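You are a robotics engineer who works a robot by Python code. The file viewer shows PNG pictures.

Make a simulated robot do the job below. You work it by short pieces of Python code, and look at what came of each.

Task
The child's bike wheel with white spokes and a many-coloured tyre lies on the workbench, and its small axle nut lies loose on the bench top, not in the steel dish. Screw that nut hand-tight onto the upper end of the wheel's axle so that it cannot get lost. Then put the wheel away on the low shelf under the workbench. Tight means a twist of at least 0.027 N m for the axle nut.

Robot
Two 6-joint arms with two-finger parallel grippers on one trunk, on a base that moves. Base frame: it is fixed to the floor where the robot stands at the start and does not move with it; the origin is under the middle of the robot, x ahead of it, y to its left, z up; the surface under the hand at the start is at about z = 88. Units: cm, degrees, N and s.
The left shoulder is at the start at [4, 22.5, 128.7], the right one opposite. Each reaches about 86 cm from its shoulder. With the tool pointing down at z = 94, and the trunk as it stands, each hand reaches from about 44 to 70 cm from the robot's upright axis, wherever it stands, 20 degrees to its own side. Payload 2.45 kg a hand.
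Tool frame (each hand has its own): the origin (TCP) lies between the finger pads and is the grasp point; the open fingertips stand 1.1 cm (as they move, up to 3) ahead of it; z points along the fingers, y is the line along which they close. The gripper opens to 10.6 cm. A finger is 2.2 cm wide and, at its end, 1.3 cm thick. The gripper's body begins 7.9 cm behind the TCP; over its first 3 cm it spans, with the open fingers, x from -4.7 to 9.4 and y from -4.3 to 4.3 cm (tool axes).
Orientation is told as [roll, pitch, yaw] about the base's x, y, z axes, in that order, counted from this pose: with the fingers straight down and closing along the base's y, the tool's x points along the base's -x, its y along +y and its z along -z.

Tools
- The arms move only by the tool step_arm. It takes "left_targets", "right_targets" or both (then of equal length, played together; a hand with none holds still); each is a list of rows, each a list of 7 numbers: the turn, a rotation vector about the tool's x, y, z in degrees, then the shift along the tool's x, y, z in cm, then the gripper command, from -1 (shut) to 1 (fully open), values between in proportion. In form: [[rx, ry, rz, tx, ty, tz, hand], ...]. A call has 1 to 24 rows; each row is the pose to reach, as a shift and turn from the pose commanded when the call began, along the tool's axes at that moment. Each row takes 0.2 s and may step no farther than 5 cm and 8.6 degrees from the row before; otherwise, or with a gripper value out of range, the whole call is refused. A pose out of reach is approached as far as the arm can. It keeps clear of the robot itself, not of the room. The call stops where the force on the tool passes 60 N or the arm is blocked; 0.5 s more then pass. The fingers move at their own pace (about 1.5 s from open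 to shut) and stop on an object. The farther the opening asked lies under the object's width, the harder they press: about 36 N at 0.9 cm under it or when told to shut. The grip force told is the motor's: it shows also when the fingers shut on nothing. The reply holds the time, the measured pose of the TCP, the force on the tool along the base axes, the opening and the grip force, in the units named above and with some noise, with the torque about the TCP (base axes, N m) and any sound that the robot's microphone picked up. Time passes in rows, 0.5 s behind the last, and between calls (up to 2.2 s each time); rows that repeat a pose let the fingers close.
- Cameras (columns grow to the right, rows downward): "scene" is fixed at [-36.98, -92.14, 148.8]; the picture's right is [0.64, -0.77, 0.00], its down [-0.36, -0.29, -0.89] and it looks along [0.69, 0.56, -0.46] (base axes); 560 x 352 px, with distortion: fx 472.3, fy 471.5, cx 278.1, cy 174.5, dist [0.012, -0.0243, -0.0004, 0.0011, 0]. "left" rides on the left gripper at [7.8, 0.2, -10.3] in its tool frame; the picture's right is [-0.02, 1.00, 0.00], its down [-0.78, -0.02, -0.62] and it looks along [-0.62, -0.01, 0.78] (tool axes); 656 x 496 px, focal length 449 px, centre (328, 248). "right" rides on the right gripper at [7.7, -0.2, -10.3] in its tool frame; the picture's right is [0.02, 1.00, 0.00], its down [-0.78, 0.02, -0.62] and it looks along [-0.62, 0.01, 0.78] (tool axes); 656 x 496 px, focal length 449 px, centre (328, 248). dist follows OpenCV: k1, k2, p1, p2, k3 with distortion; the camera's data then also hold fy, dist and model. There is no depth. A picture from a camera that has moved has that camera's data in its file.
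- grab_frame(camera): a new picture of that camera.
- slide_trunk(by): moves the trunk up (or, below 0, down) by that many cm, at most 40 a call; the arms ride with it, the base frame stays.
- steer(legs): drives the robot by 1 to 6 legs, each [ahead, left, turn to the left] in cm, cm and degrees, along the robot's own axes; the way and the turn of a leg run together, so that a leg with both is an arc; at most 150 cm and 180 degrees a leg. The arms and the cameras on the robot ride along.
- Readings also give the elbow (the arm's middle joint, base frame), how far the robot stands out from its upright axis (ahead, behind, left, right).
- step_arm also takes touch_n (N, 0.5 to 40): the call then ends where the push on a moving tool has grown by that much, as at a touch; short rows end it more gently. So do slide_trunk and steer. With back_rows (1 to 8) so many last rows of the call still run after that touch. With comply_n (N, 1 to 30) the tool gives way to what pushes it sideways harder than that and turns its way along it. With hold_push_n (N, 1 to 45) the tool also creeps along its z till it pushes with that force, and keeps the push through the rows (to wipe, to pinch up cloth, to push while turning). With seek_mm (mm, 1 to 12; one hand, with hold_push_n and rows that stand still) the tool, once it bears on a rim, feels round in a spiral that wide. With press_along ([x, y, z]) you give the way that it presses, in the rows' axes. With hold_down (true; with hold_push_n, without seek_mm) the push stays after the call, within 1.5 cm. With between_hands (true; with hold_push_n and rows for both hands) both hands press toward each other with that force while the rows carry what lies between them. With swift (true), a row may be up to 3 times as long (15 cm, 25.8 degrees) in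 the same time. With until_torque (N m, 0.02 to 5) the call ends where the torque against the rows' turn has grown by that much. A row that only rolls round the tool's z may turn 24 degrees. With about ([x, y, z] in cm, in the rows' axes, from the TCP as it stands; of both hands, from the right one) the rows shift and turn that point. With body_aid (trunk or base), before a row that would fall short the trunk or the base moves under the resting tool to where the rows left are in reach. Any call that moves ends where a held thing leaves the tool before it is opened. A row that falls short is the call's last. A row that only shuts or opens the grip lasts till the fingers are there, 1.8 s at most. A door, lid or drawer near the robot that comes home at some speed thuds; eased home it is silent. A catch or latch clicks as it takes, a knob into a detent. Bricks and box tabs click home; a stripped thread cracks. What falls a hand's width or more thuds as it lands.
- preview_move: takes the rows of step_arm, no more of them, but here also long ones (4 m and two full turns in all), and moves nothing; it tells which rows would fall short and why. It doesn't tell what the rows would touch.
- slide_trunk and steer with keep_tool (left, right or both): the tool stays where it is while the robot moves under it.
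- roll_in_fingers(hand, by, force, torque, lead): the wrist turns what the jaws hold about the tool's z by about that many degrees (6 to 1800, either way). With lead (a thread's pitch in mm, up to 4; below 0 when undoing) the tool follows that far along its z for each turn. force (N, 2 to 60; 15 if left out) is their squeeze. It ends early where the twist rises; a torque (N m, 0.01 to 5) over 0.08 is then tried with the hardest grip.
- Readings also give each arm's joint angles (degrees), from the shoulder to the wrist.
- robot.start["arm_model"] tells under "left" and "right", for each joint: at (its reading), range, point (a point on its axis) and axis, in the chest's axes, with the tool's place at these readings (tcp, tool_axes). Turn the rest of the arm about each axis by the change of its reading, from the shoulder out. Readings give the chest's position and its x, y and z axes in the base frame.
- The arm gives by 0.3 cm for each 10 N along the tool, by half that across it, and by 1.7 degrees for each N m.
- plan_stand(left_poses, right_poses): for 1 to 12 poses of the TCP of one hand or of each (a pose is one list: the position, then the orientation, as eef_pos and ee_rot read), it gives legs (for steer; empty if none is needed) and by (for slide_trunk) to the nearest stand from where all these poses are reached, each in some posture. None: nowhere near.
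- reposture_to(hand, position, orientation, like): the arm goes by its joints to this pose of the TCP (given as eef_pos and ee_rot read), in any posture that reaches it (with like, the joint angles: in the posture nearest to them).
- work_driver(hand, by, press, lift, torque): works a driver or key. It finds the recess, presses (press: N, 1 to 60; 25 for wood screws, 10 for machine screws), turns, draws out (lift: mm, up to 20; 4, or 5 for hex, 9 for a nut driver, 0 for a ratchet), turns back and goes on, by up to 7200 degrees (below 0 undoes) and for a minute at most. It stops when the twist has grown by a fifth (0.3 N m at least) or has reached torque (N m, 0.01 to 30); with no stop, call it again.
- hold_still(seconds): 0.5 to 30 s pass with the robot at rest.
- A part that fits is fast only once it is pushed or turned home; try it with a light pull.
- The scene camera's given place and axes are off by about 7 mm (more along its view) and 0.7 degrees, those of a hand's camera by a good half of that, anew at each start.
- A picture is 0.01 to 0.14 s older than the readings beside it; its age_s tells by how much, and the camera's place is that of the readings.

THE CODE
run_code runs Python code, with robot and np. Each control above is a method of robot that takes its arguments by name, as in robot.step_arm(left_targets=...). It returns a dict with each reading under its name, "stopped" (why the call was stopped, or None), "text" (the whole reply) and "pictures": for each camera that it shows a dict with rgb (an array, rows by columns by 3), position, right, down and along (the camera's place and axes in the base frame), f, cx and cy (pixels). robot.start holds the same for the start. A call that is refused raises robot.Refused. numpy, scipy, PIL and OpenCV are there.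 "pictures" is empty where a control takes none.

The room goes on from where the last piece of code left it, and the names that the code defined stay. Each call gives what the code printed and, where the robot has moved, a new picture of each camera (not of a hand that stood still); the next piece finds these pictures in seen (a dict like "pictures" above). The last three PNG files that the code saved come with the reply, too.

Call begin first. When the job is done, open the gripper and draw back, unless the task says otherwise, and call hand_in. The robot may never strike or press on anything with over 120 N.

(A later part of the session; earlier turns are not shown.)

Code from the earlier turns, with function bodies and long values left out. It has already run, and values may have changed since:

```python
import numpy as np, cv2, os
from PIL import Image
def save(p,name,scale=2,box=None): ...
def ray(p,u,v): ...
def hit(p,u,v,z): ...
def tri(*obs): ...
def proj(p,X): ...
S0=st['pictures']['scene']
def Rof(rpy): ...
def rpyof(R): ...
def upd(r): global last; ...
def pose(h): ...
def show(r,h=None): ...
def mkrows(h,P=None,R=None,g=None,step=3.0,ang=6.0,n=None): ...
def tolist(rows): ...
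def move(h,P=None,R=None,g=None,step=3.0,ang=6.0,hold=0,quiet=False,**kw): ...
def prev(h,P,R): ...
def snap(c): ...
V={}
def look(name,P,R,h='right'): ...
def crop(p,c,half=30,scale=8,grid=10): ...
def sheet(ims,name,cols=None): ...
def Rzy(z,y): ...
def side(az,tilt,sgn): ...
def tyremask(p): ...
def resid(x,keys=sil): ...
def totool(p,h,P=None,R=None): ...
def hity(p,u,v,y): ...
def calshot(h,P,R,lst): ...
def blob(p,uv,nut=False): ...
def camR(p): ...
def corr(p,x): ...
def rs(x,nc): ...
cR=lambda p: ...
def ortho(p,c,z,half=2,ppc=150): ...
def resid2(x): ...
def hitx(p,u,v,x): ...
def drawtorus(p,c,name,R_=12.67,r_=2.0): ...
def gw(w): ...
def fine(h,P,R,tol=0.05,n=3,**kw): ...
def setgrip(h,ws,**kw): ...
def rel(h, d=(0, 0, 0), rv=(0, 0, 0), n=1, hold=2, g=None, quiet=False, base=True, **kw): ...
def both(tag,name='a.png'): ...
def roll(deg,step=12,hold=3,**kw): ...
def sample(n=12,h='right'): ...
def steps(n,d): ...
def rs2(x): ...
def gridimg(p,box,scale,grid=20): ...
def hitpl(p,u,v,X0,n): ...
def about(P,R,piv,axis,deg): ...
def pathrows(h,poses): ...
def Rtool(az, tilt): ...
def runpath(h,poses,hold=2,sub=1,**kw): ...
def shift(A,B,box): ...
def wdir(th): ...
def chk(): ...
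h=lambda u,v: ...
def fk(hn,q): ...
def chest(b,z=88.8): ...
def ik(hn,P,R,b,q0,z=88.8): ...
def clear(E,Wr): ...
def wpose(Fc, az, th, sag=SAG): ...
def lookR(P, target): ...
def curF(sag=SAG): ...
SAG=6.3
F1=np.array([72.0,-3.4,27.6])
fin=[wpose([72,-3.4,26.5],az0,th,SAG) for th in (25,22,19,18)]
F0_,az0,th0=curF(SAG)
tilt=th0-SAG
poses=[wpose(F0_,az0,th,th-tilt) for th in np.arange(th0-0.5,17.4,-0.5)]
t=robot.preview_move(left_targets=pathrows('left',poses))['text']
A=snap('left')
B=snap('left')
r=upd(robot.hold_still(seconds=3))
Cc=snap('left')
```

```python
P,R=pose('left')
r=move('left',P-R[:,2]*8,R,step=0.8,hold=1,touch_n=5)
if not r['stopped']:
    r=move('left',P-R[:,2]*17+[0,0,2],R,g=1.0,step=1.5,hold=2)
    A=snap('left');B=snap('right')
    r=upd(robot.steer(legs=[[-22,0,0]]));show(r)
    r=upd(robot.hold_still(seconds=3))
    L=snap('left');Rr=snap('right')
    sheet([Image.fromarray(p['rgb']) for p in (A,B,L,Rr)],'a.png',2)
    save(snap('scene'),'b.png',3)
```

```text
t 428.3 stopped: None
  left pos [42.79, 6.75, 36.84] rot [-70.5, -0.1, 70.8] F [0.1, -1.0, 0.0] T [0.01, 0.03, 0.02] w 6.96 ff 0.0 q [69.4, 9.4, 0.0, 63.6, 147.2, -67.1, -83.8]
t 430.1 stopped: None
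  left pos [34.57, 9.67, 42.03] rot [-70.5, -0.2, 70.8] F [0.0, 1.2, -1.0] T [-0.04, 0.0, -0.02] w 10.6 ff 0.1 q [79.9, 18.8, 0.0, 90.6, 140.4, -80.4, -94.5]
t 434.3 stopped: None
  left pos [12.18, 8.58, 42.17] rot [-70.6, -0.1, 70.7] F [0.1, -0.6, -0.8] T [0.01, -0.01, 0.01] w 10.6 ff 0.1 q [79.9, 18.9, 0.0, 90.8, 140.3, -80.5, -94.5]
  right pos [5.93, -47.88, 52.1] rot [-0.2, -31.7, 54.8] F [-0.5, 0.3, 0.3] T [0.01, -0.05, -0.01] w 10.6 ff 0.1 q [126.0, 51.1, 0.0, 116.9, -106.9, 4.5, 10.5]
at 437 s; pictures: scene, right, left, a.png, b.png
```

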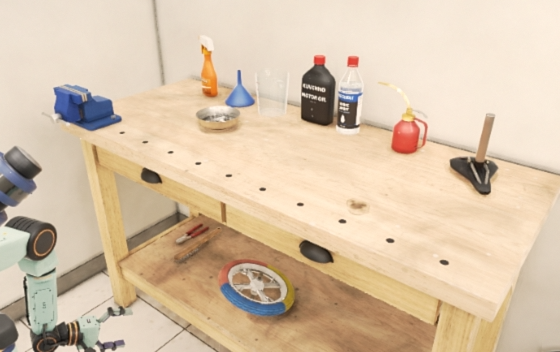

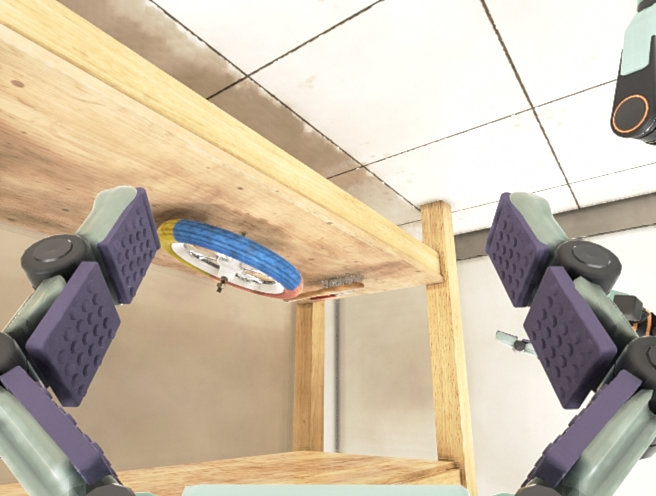

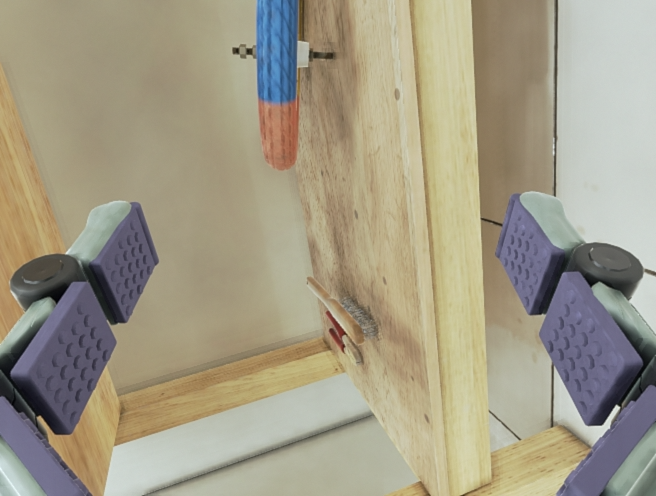

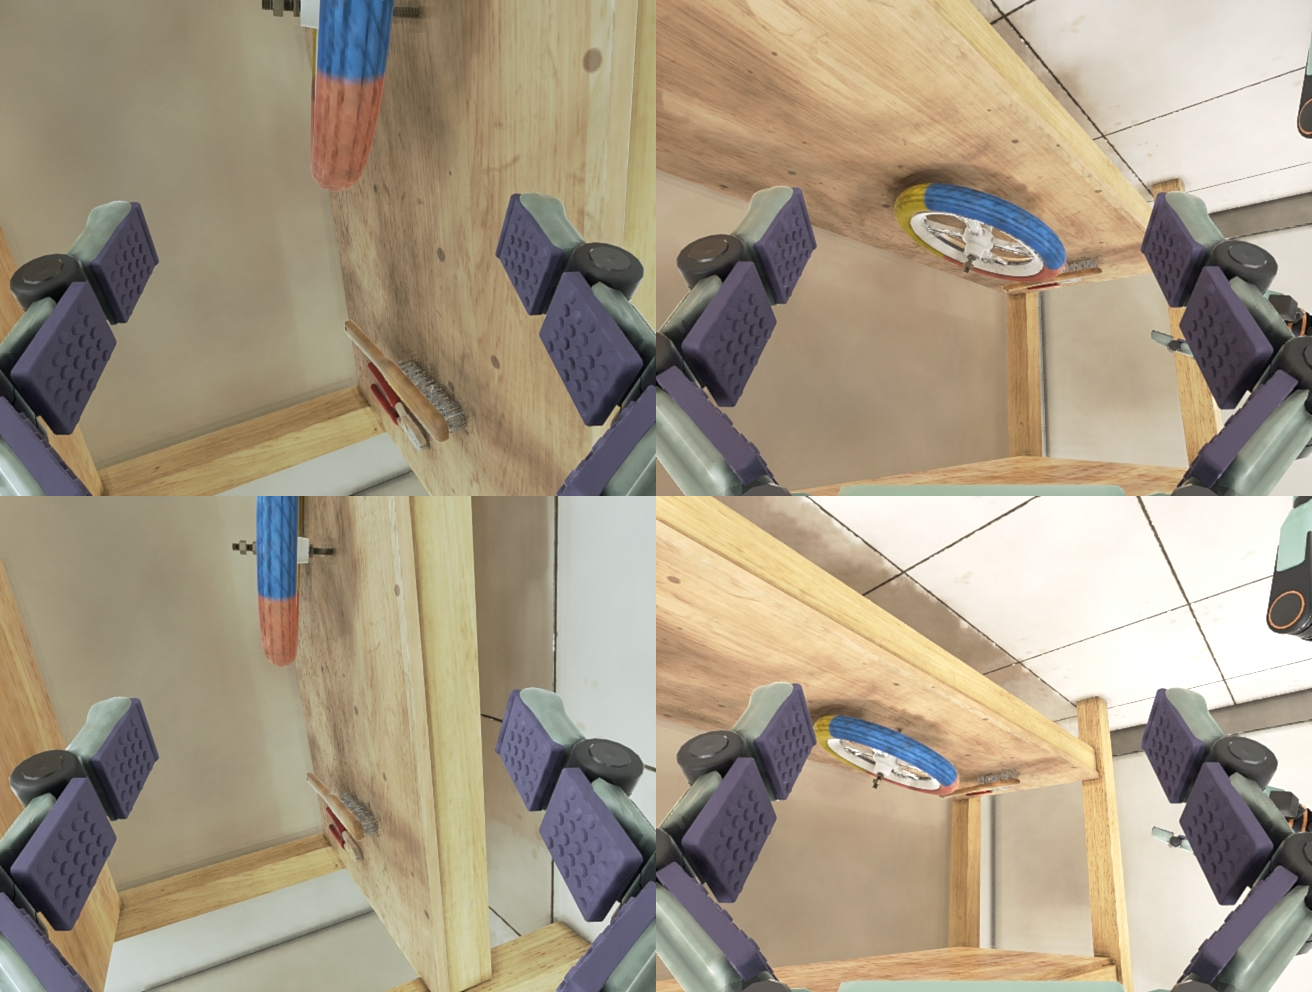

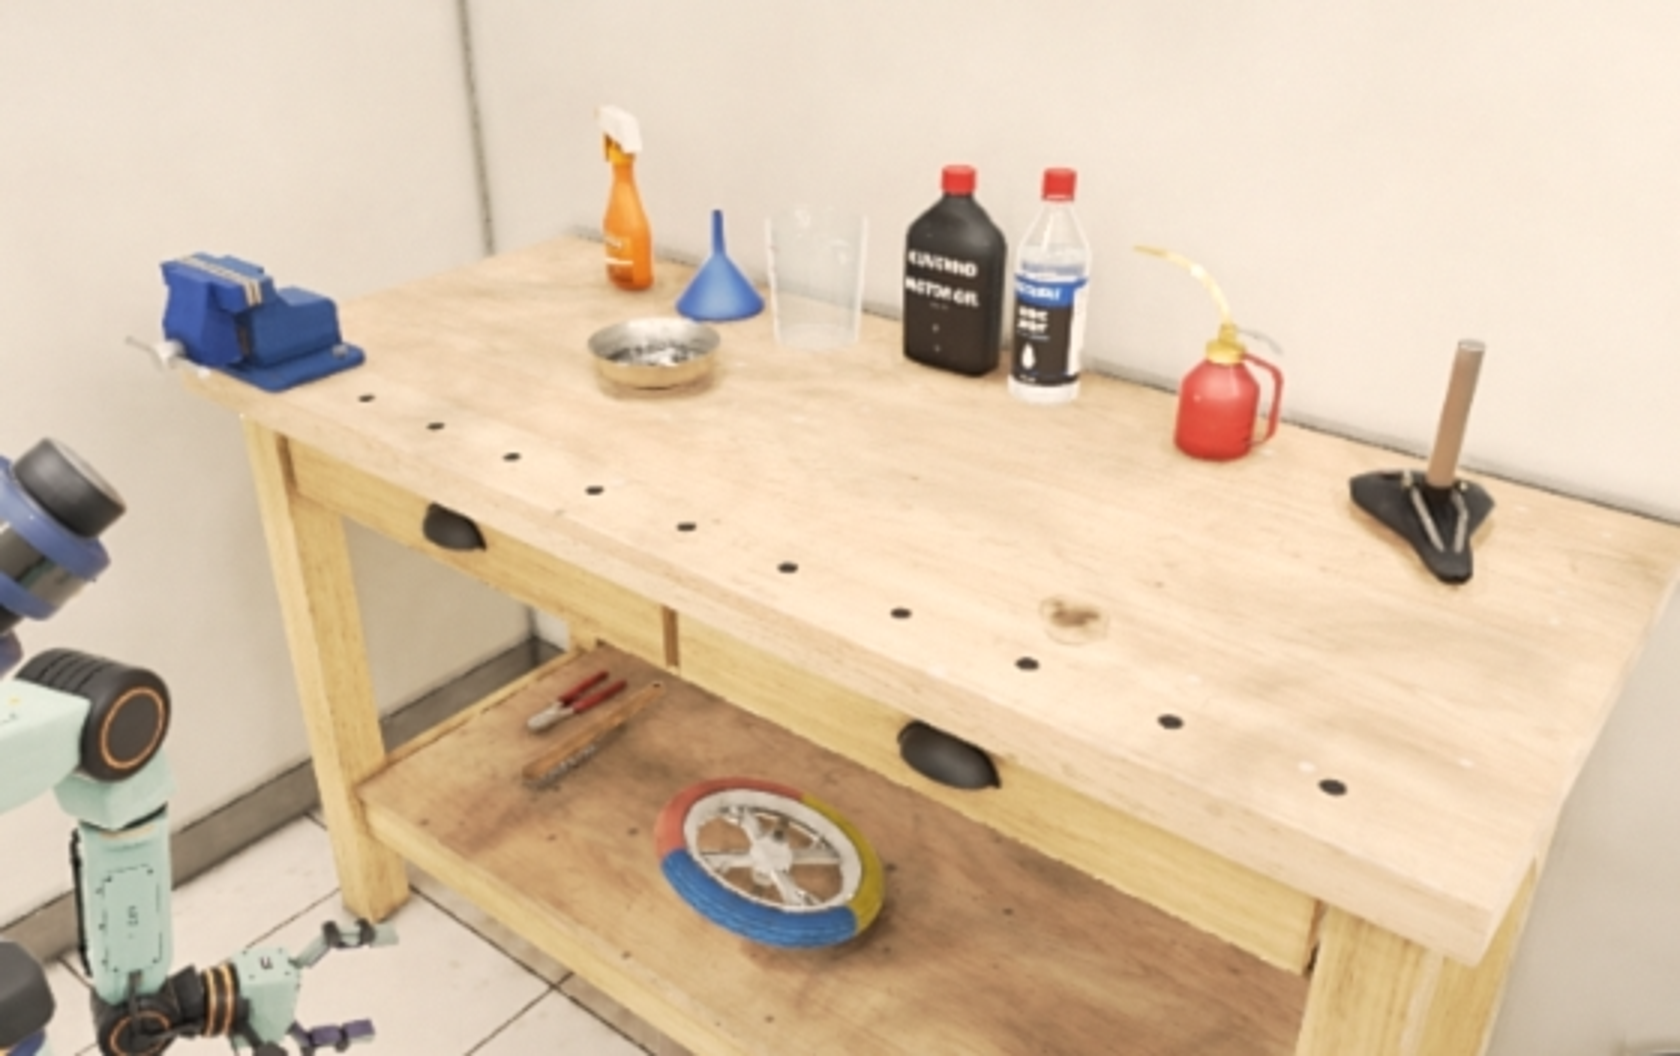

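```python
r=upd(robot.hold_still(seconds=5));L2=snap('left');S2=snap('scene')
print('wheel drift px',shift(L,L2,(225,0,340,180)))
print('axle top',tri((cR(B),969.5-656,269),(cR(Rr),875.5-656,786-496)))
a=np.asarray(S0['rgb']).astype(float);b_=np.asarray(S2['rgb']).astype(float)
d=np.clip(np.abs(a*b_.mean()/a.mean()-b_).mean(2)*3,0,255).astype(np.uint8)
Image.fromarray(d).resize((1120,704)).save('a.png')
sheet([crop(V['l24'],(190,100),45,8),crop(Cc,(212,78),45,8)],'b.png')
```

```text
wheel drift px [ 0.03 -0.02]
axle top (array([61.1 , -1.95, 36.22]), [0.07, 0.07])
at 442 s; pictures: scene, a.png, b.png
```

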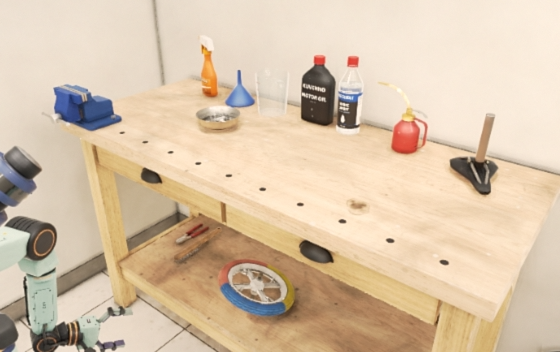

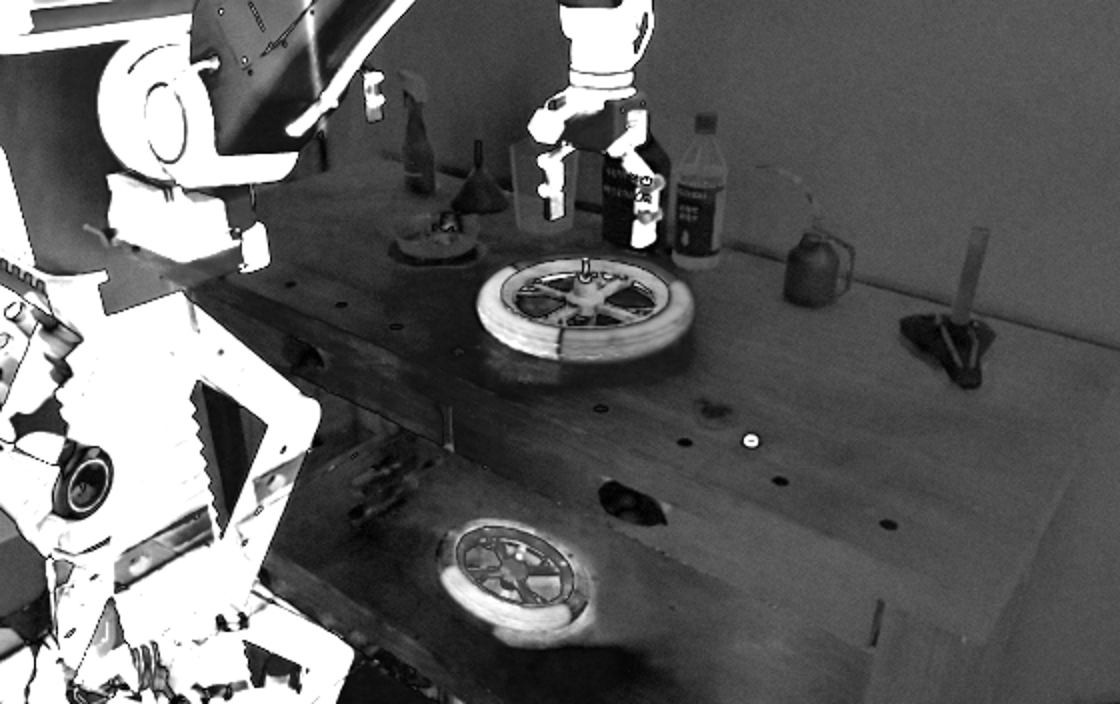

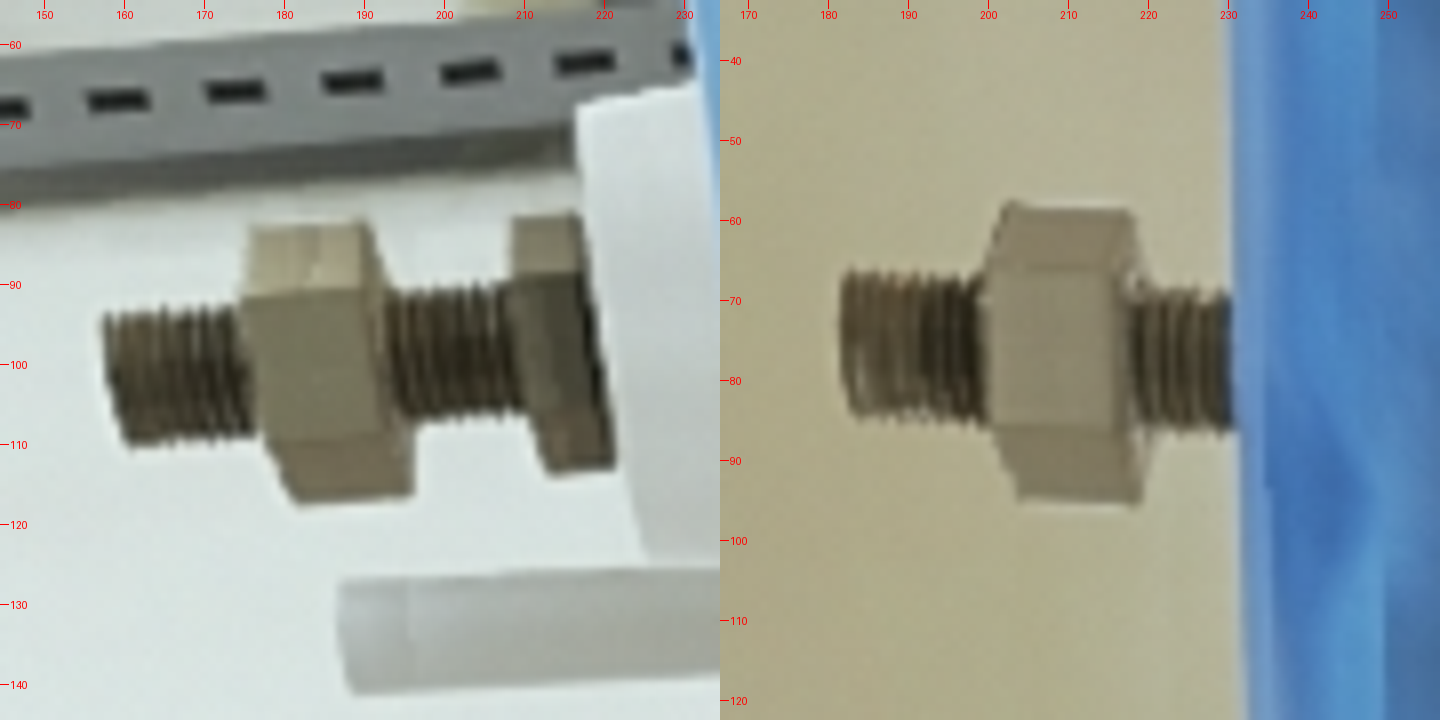

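Request:
hand_in()

```text
Handed in.
```

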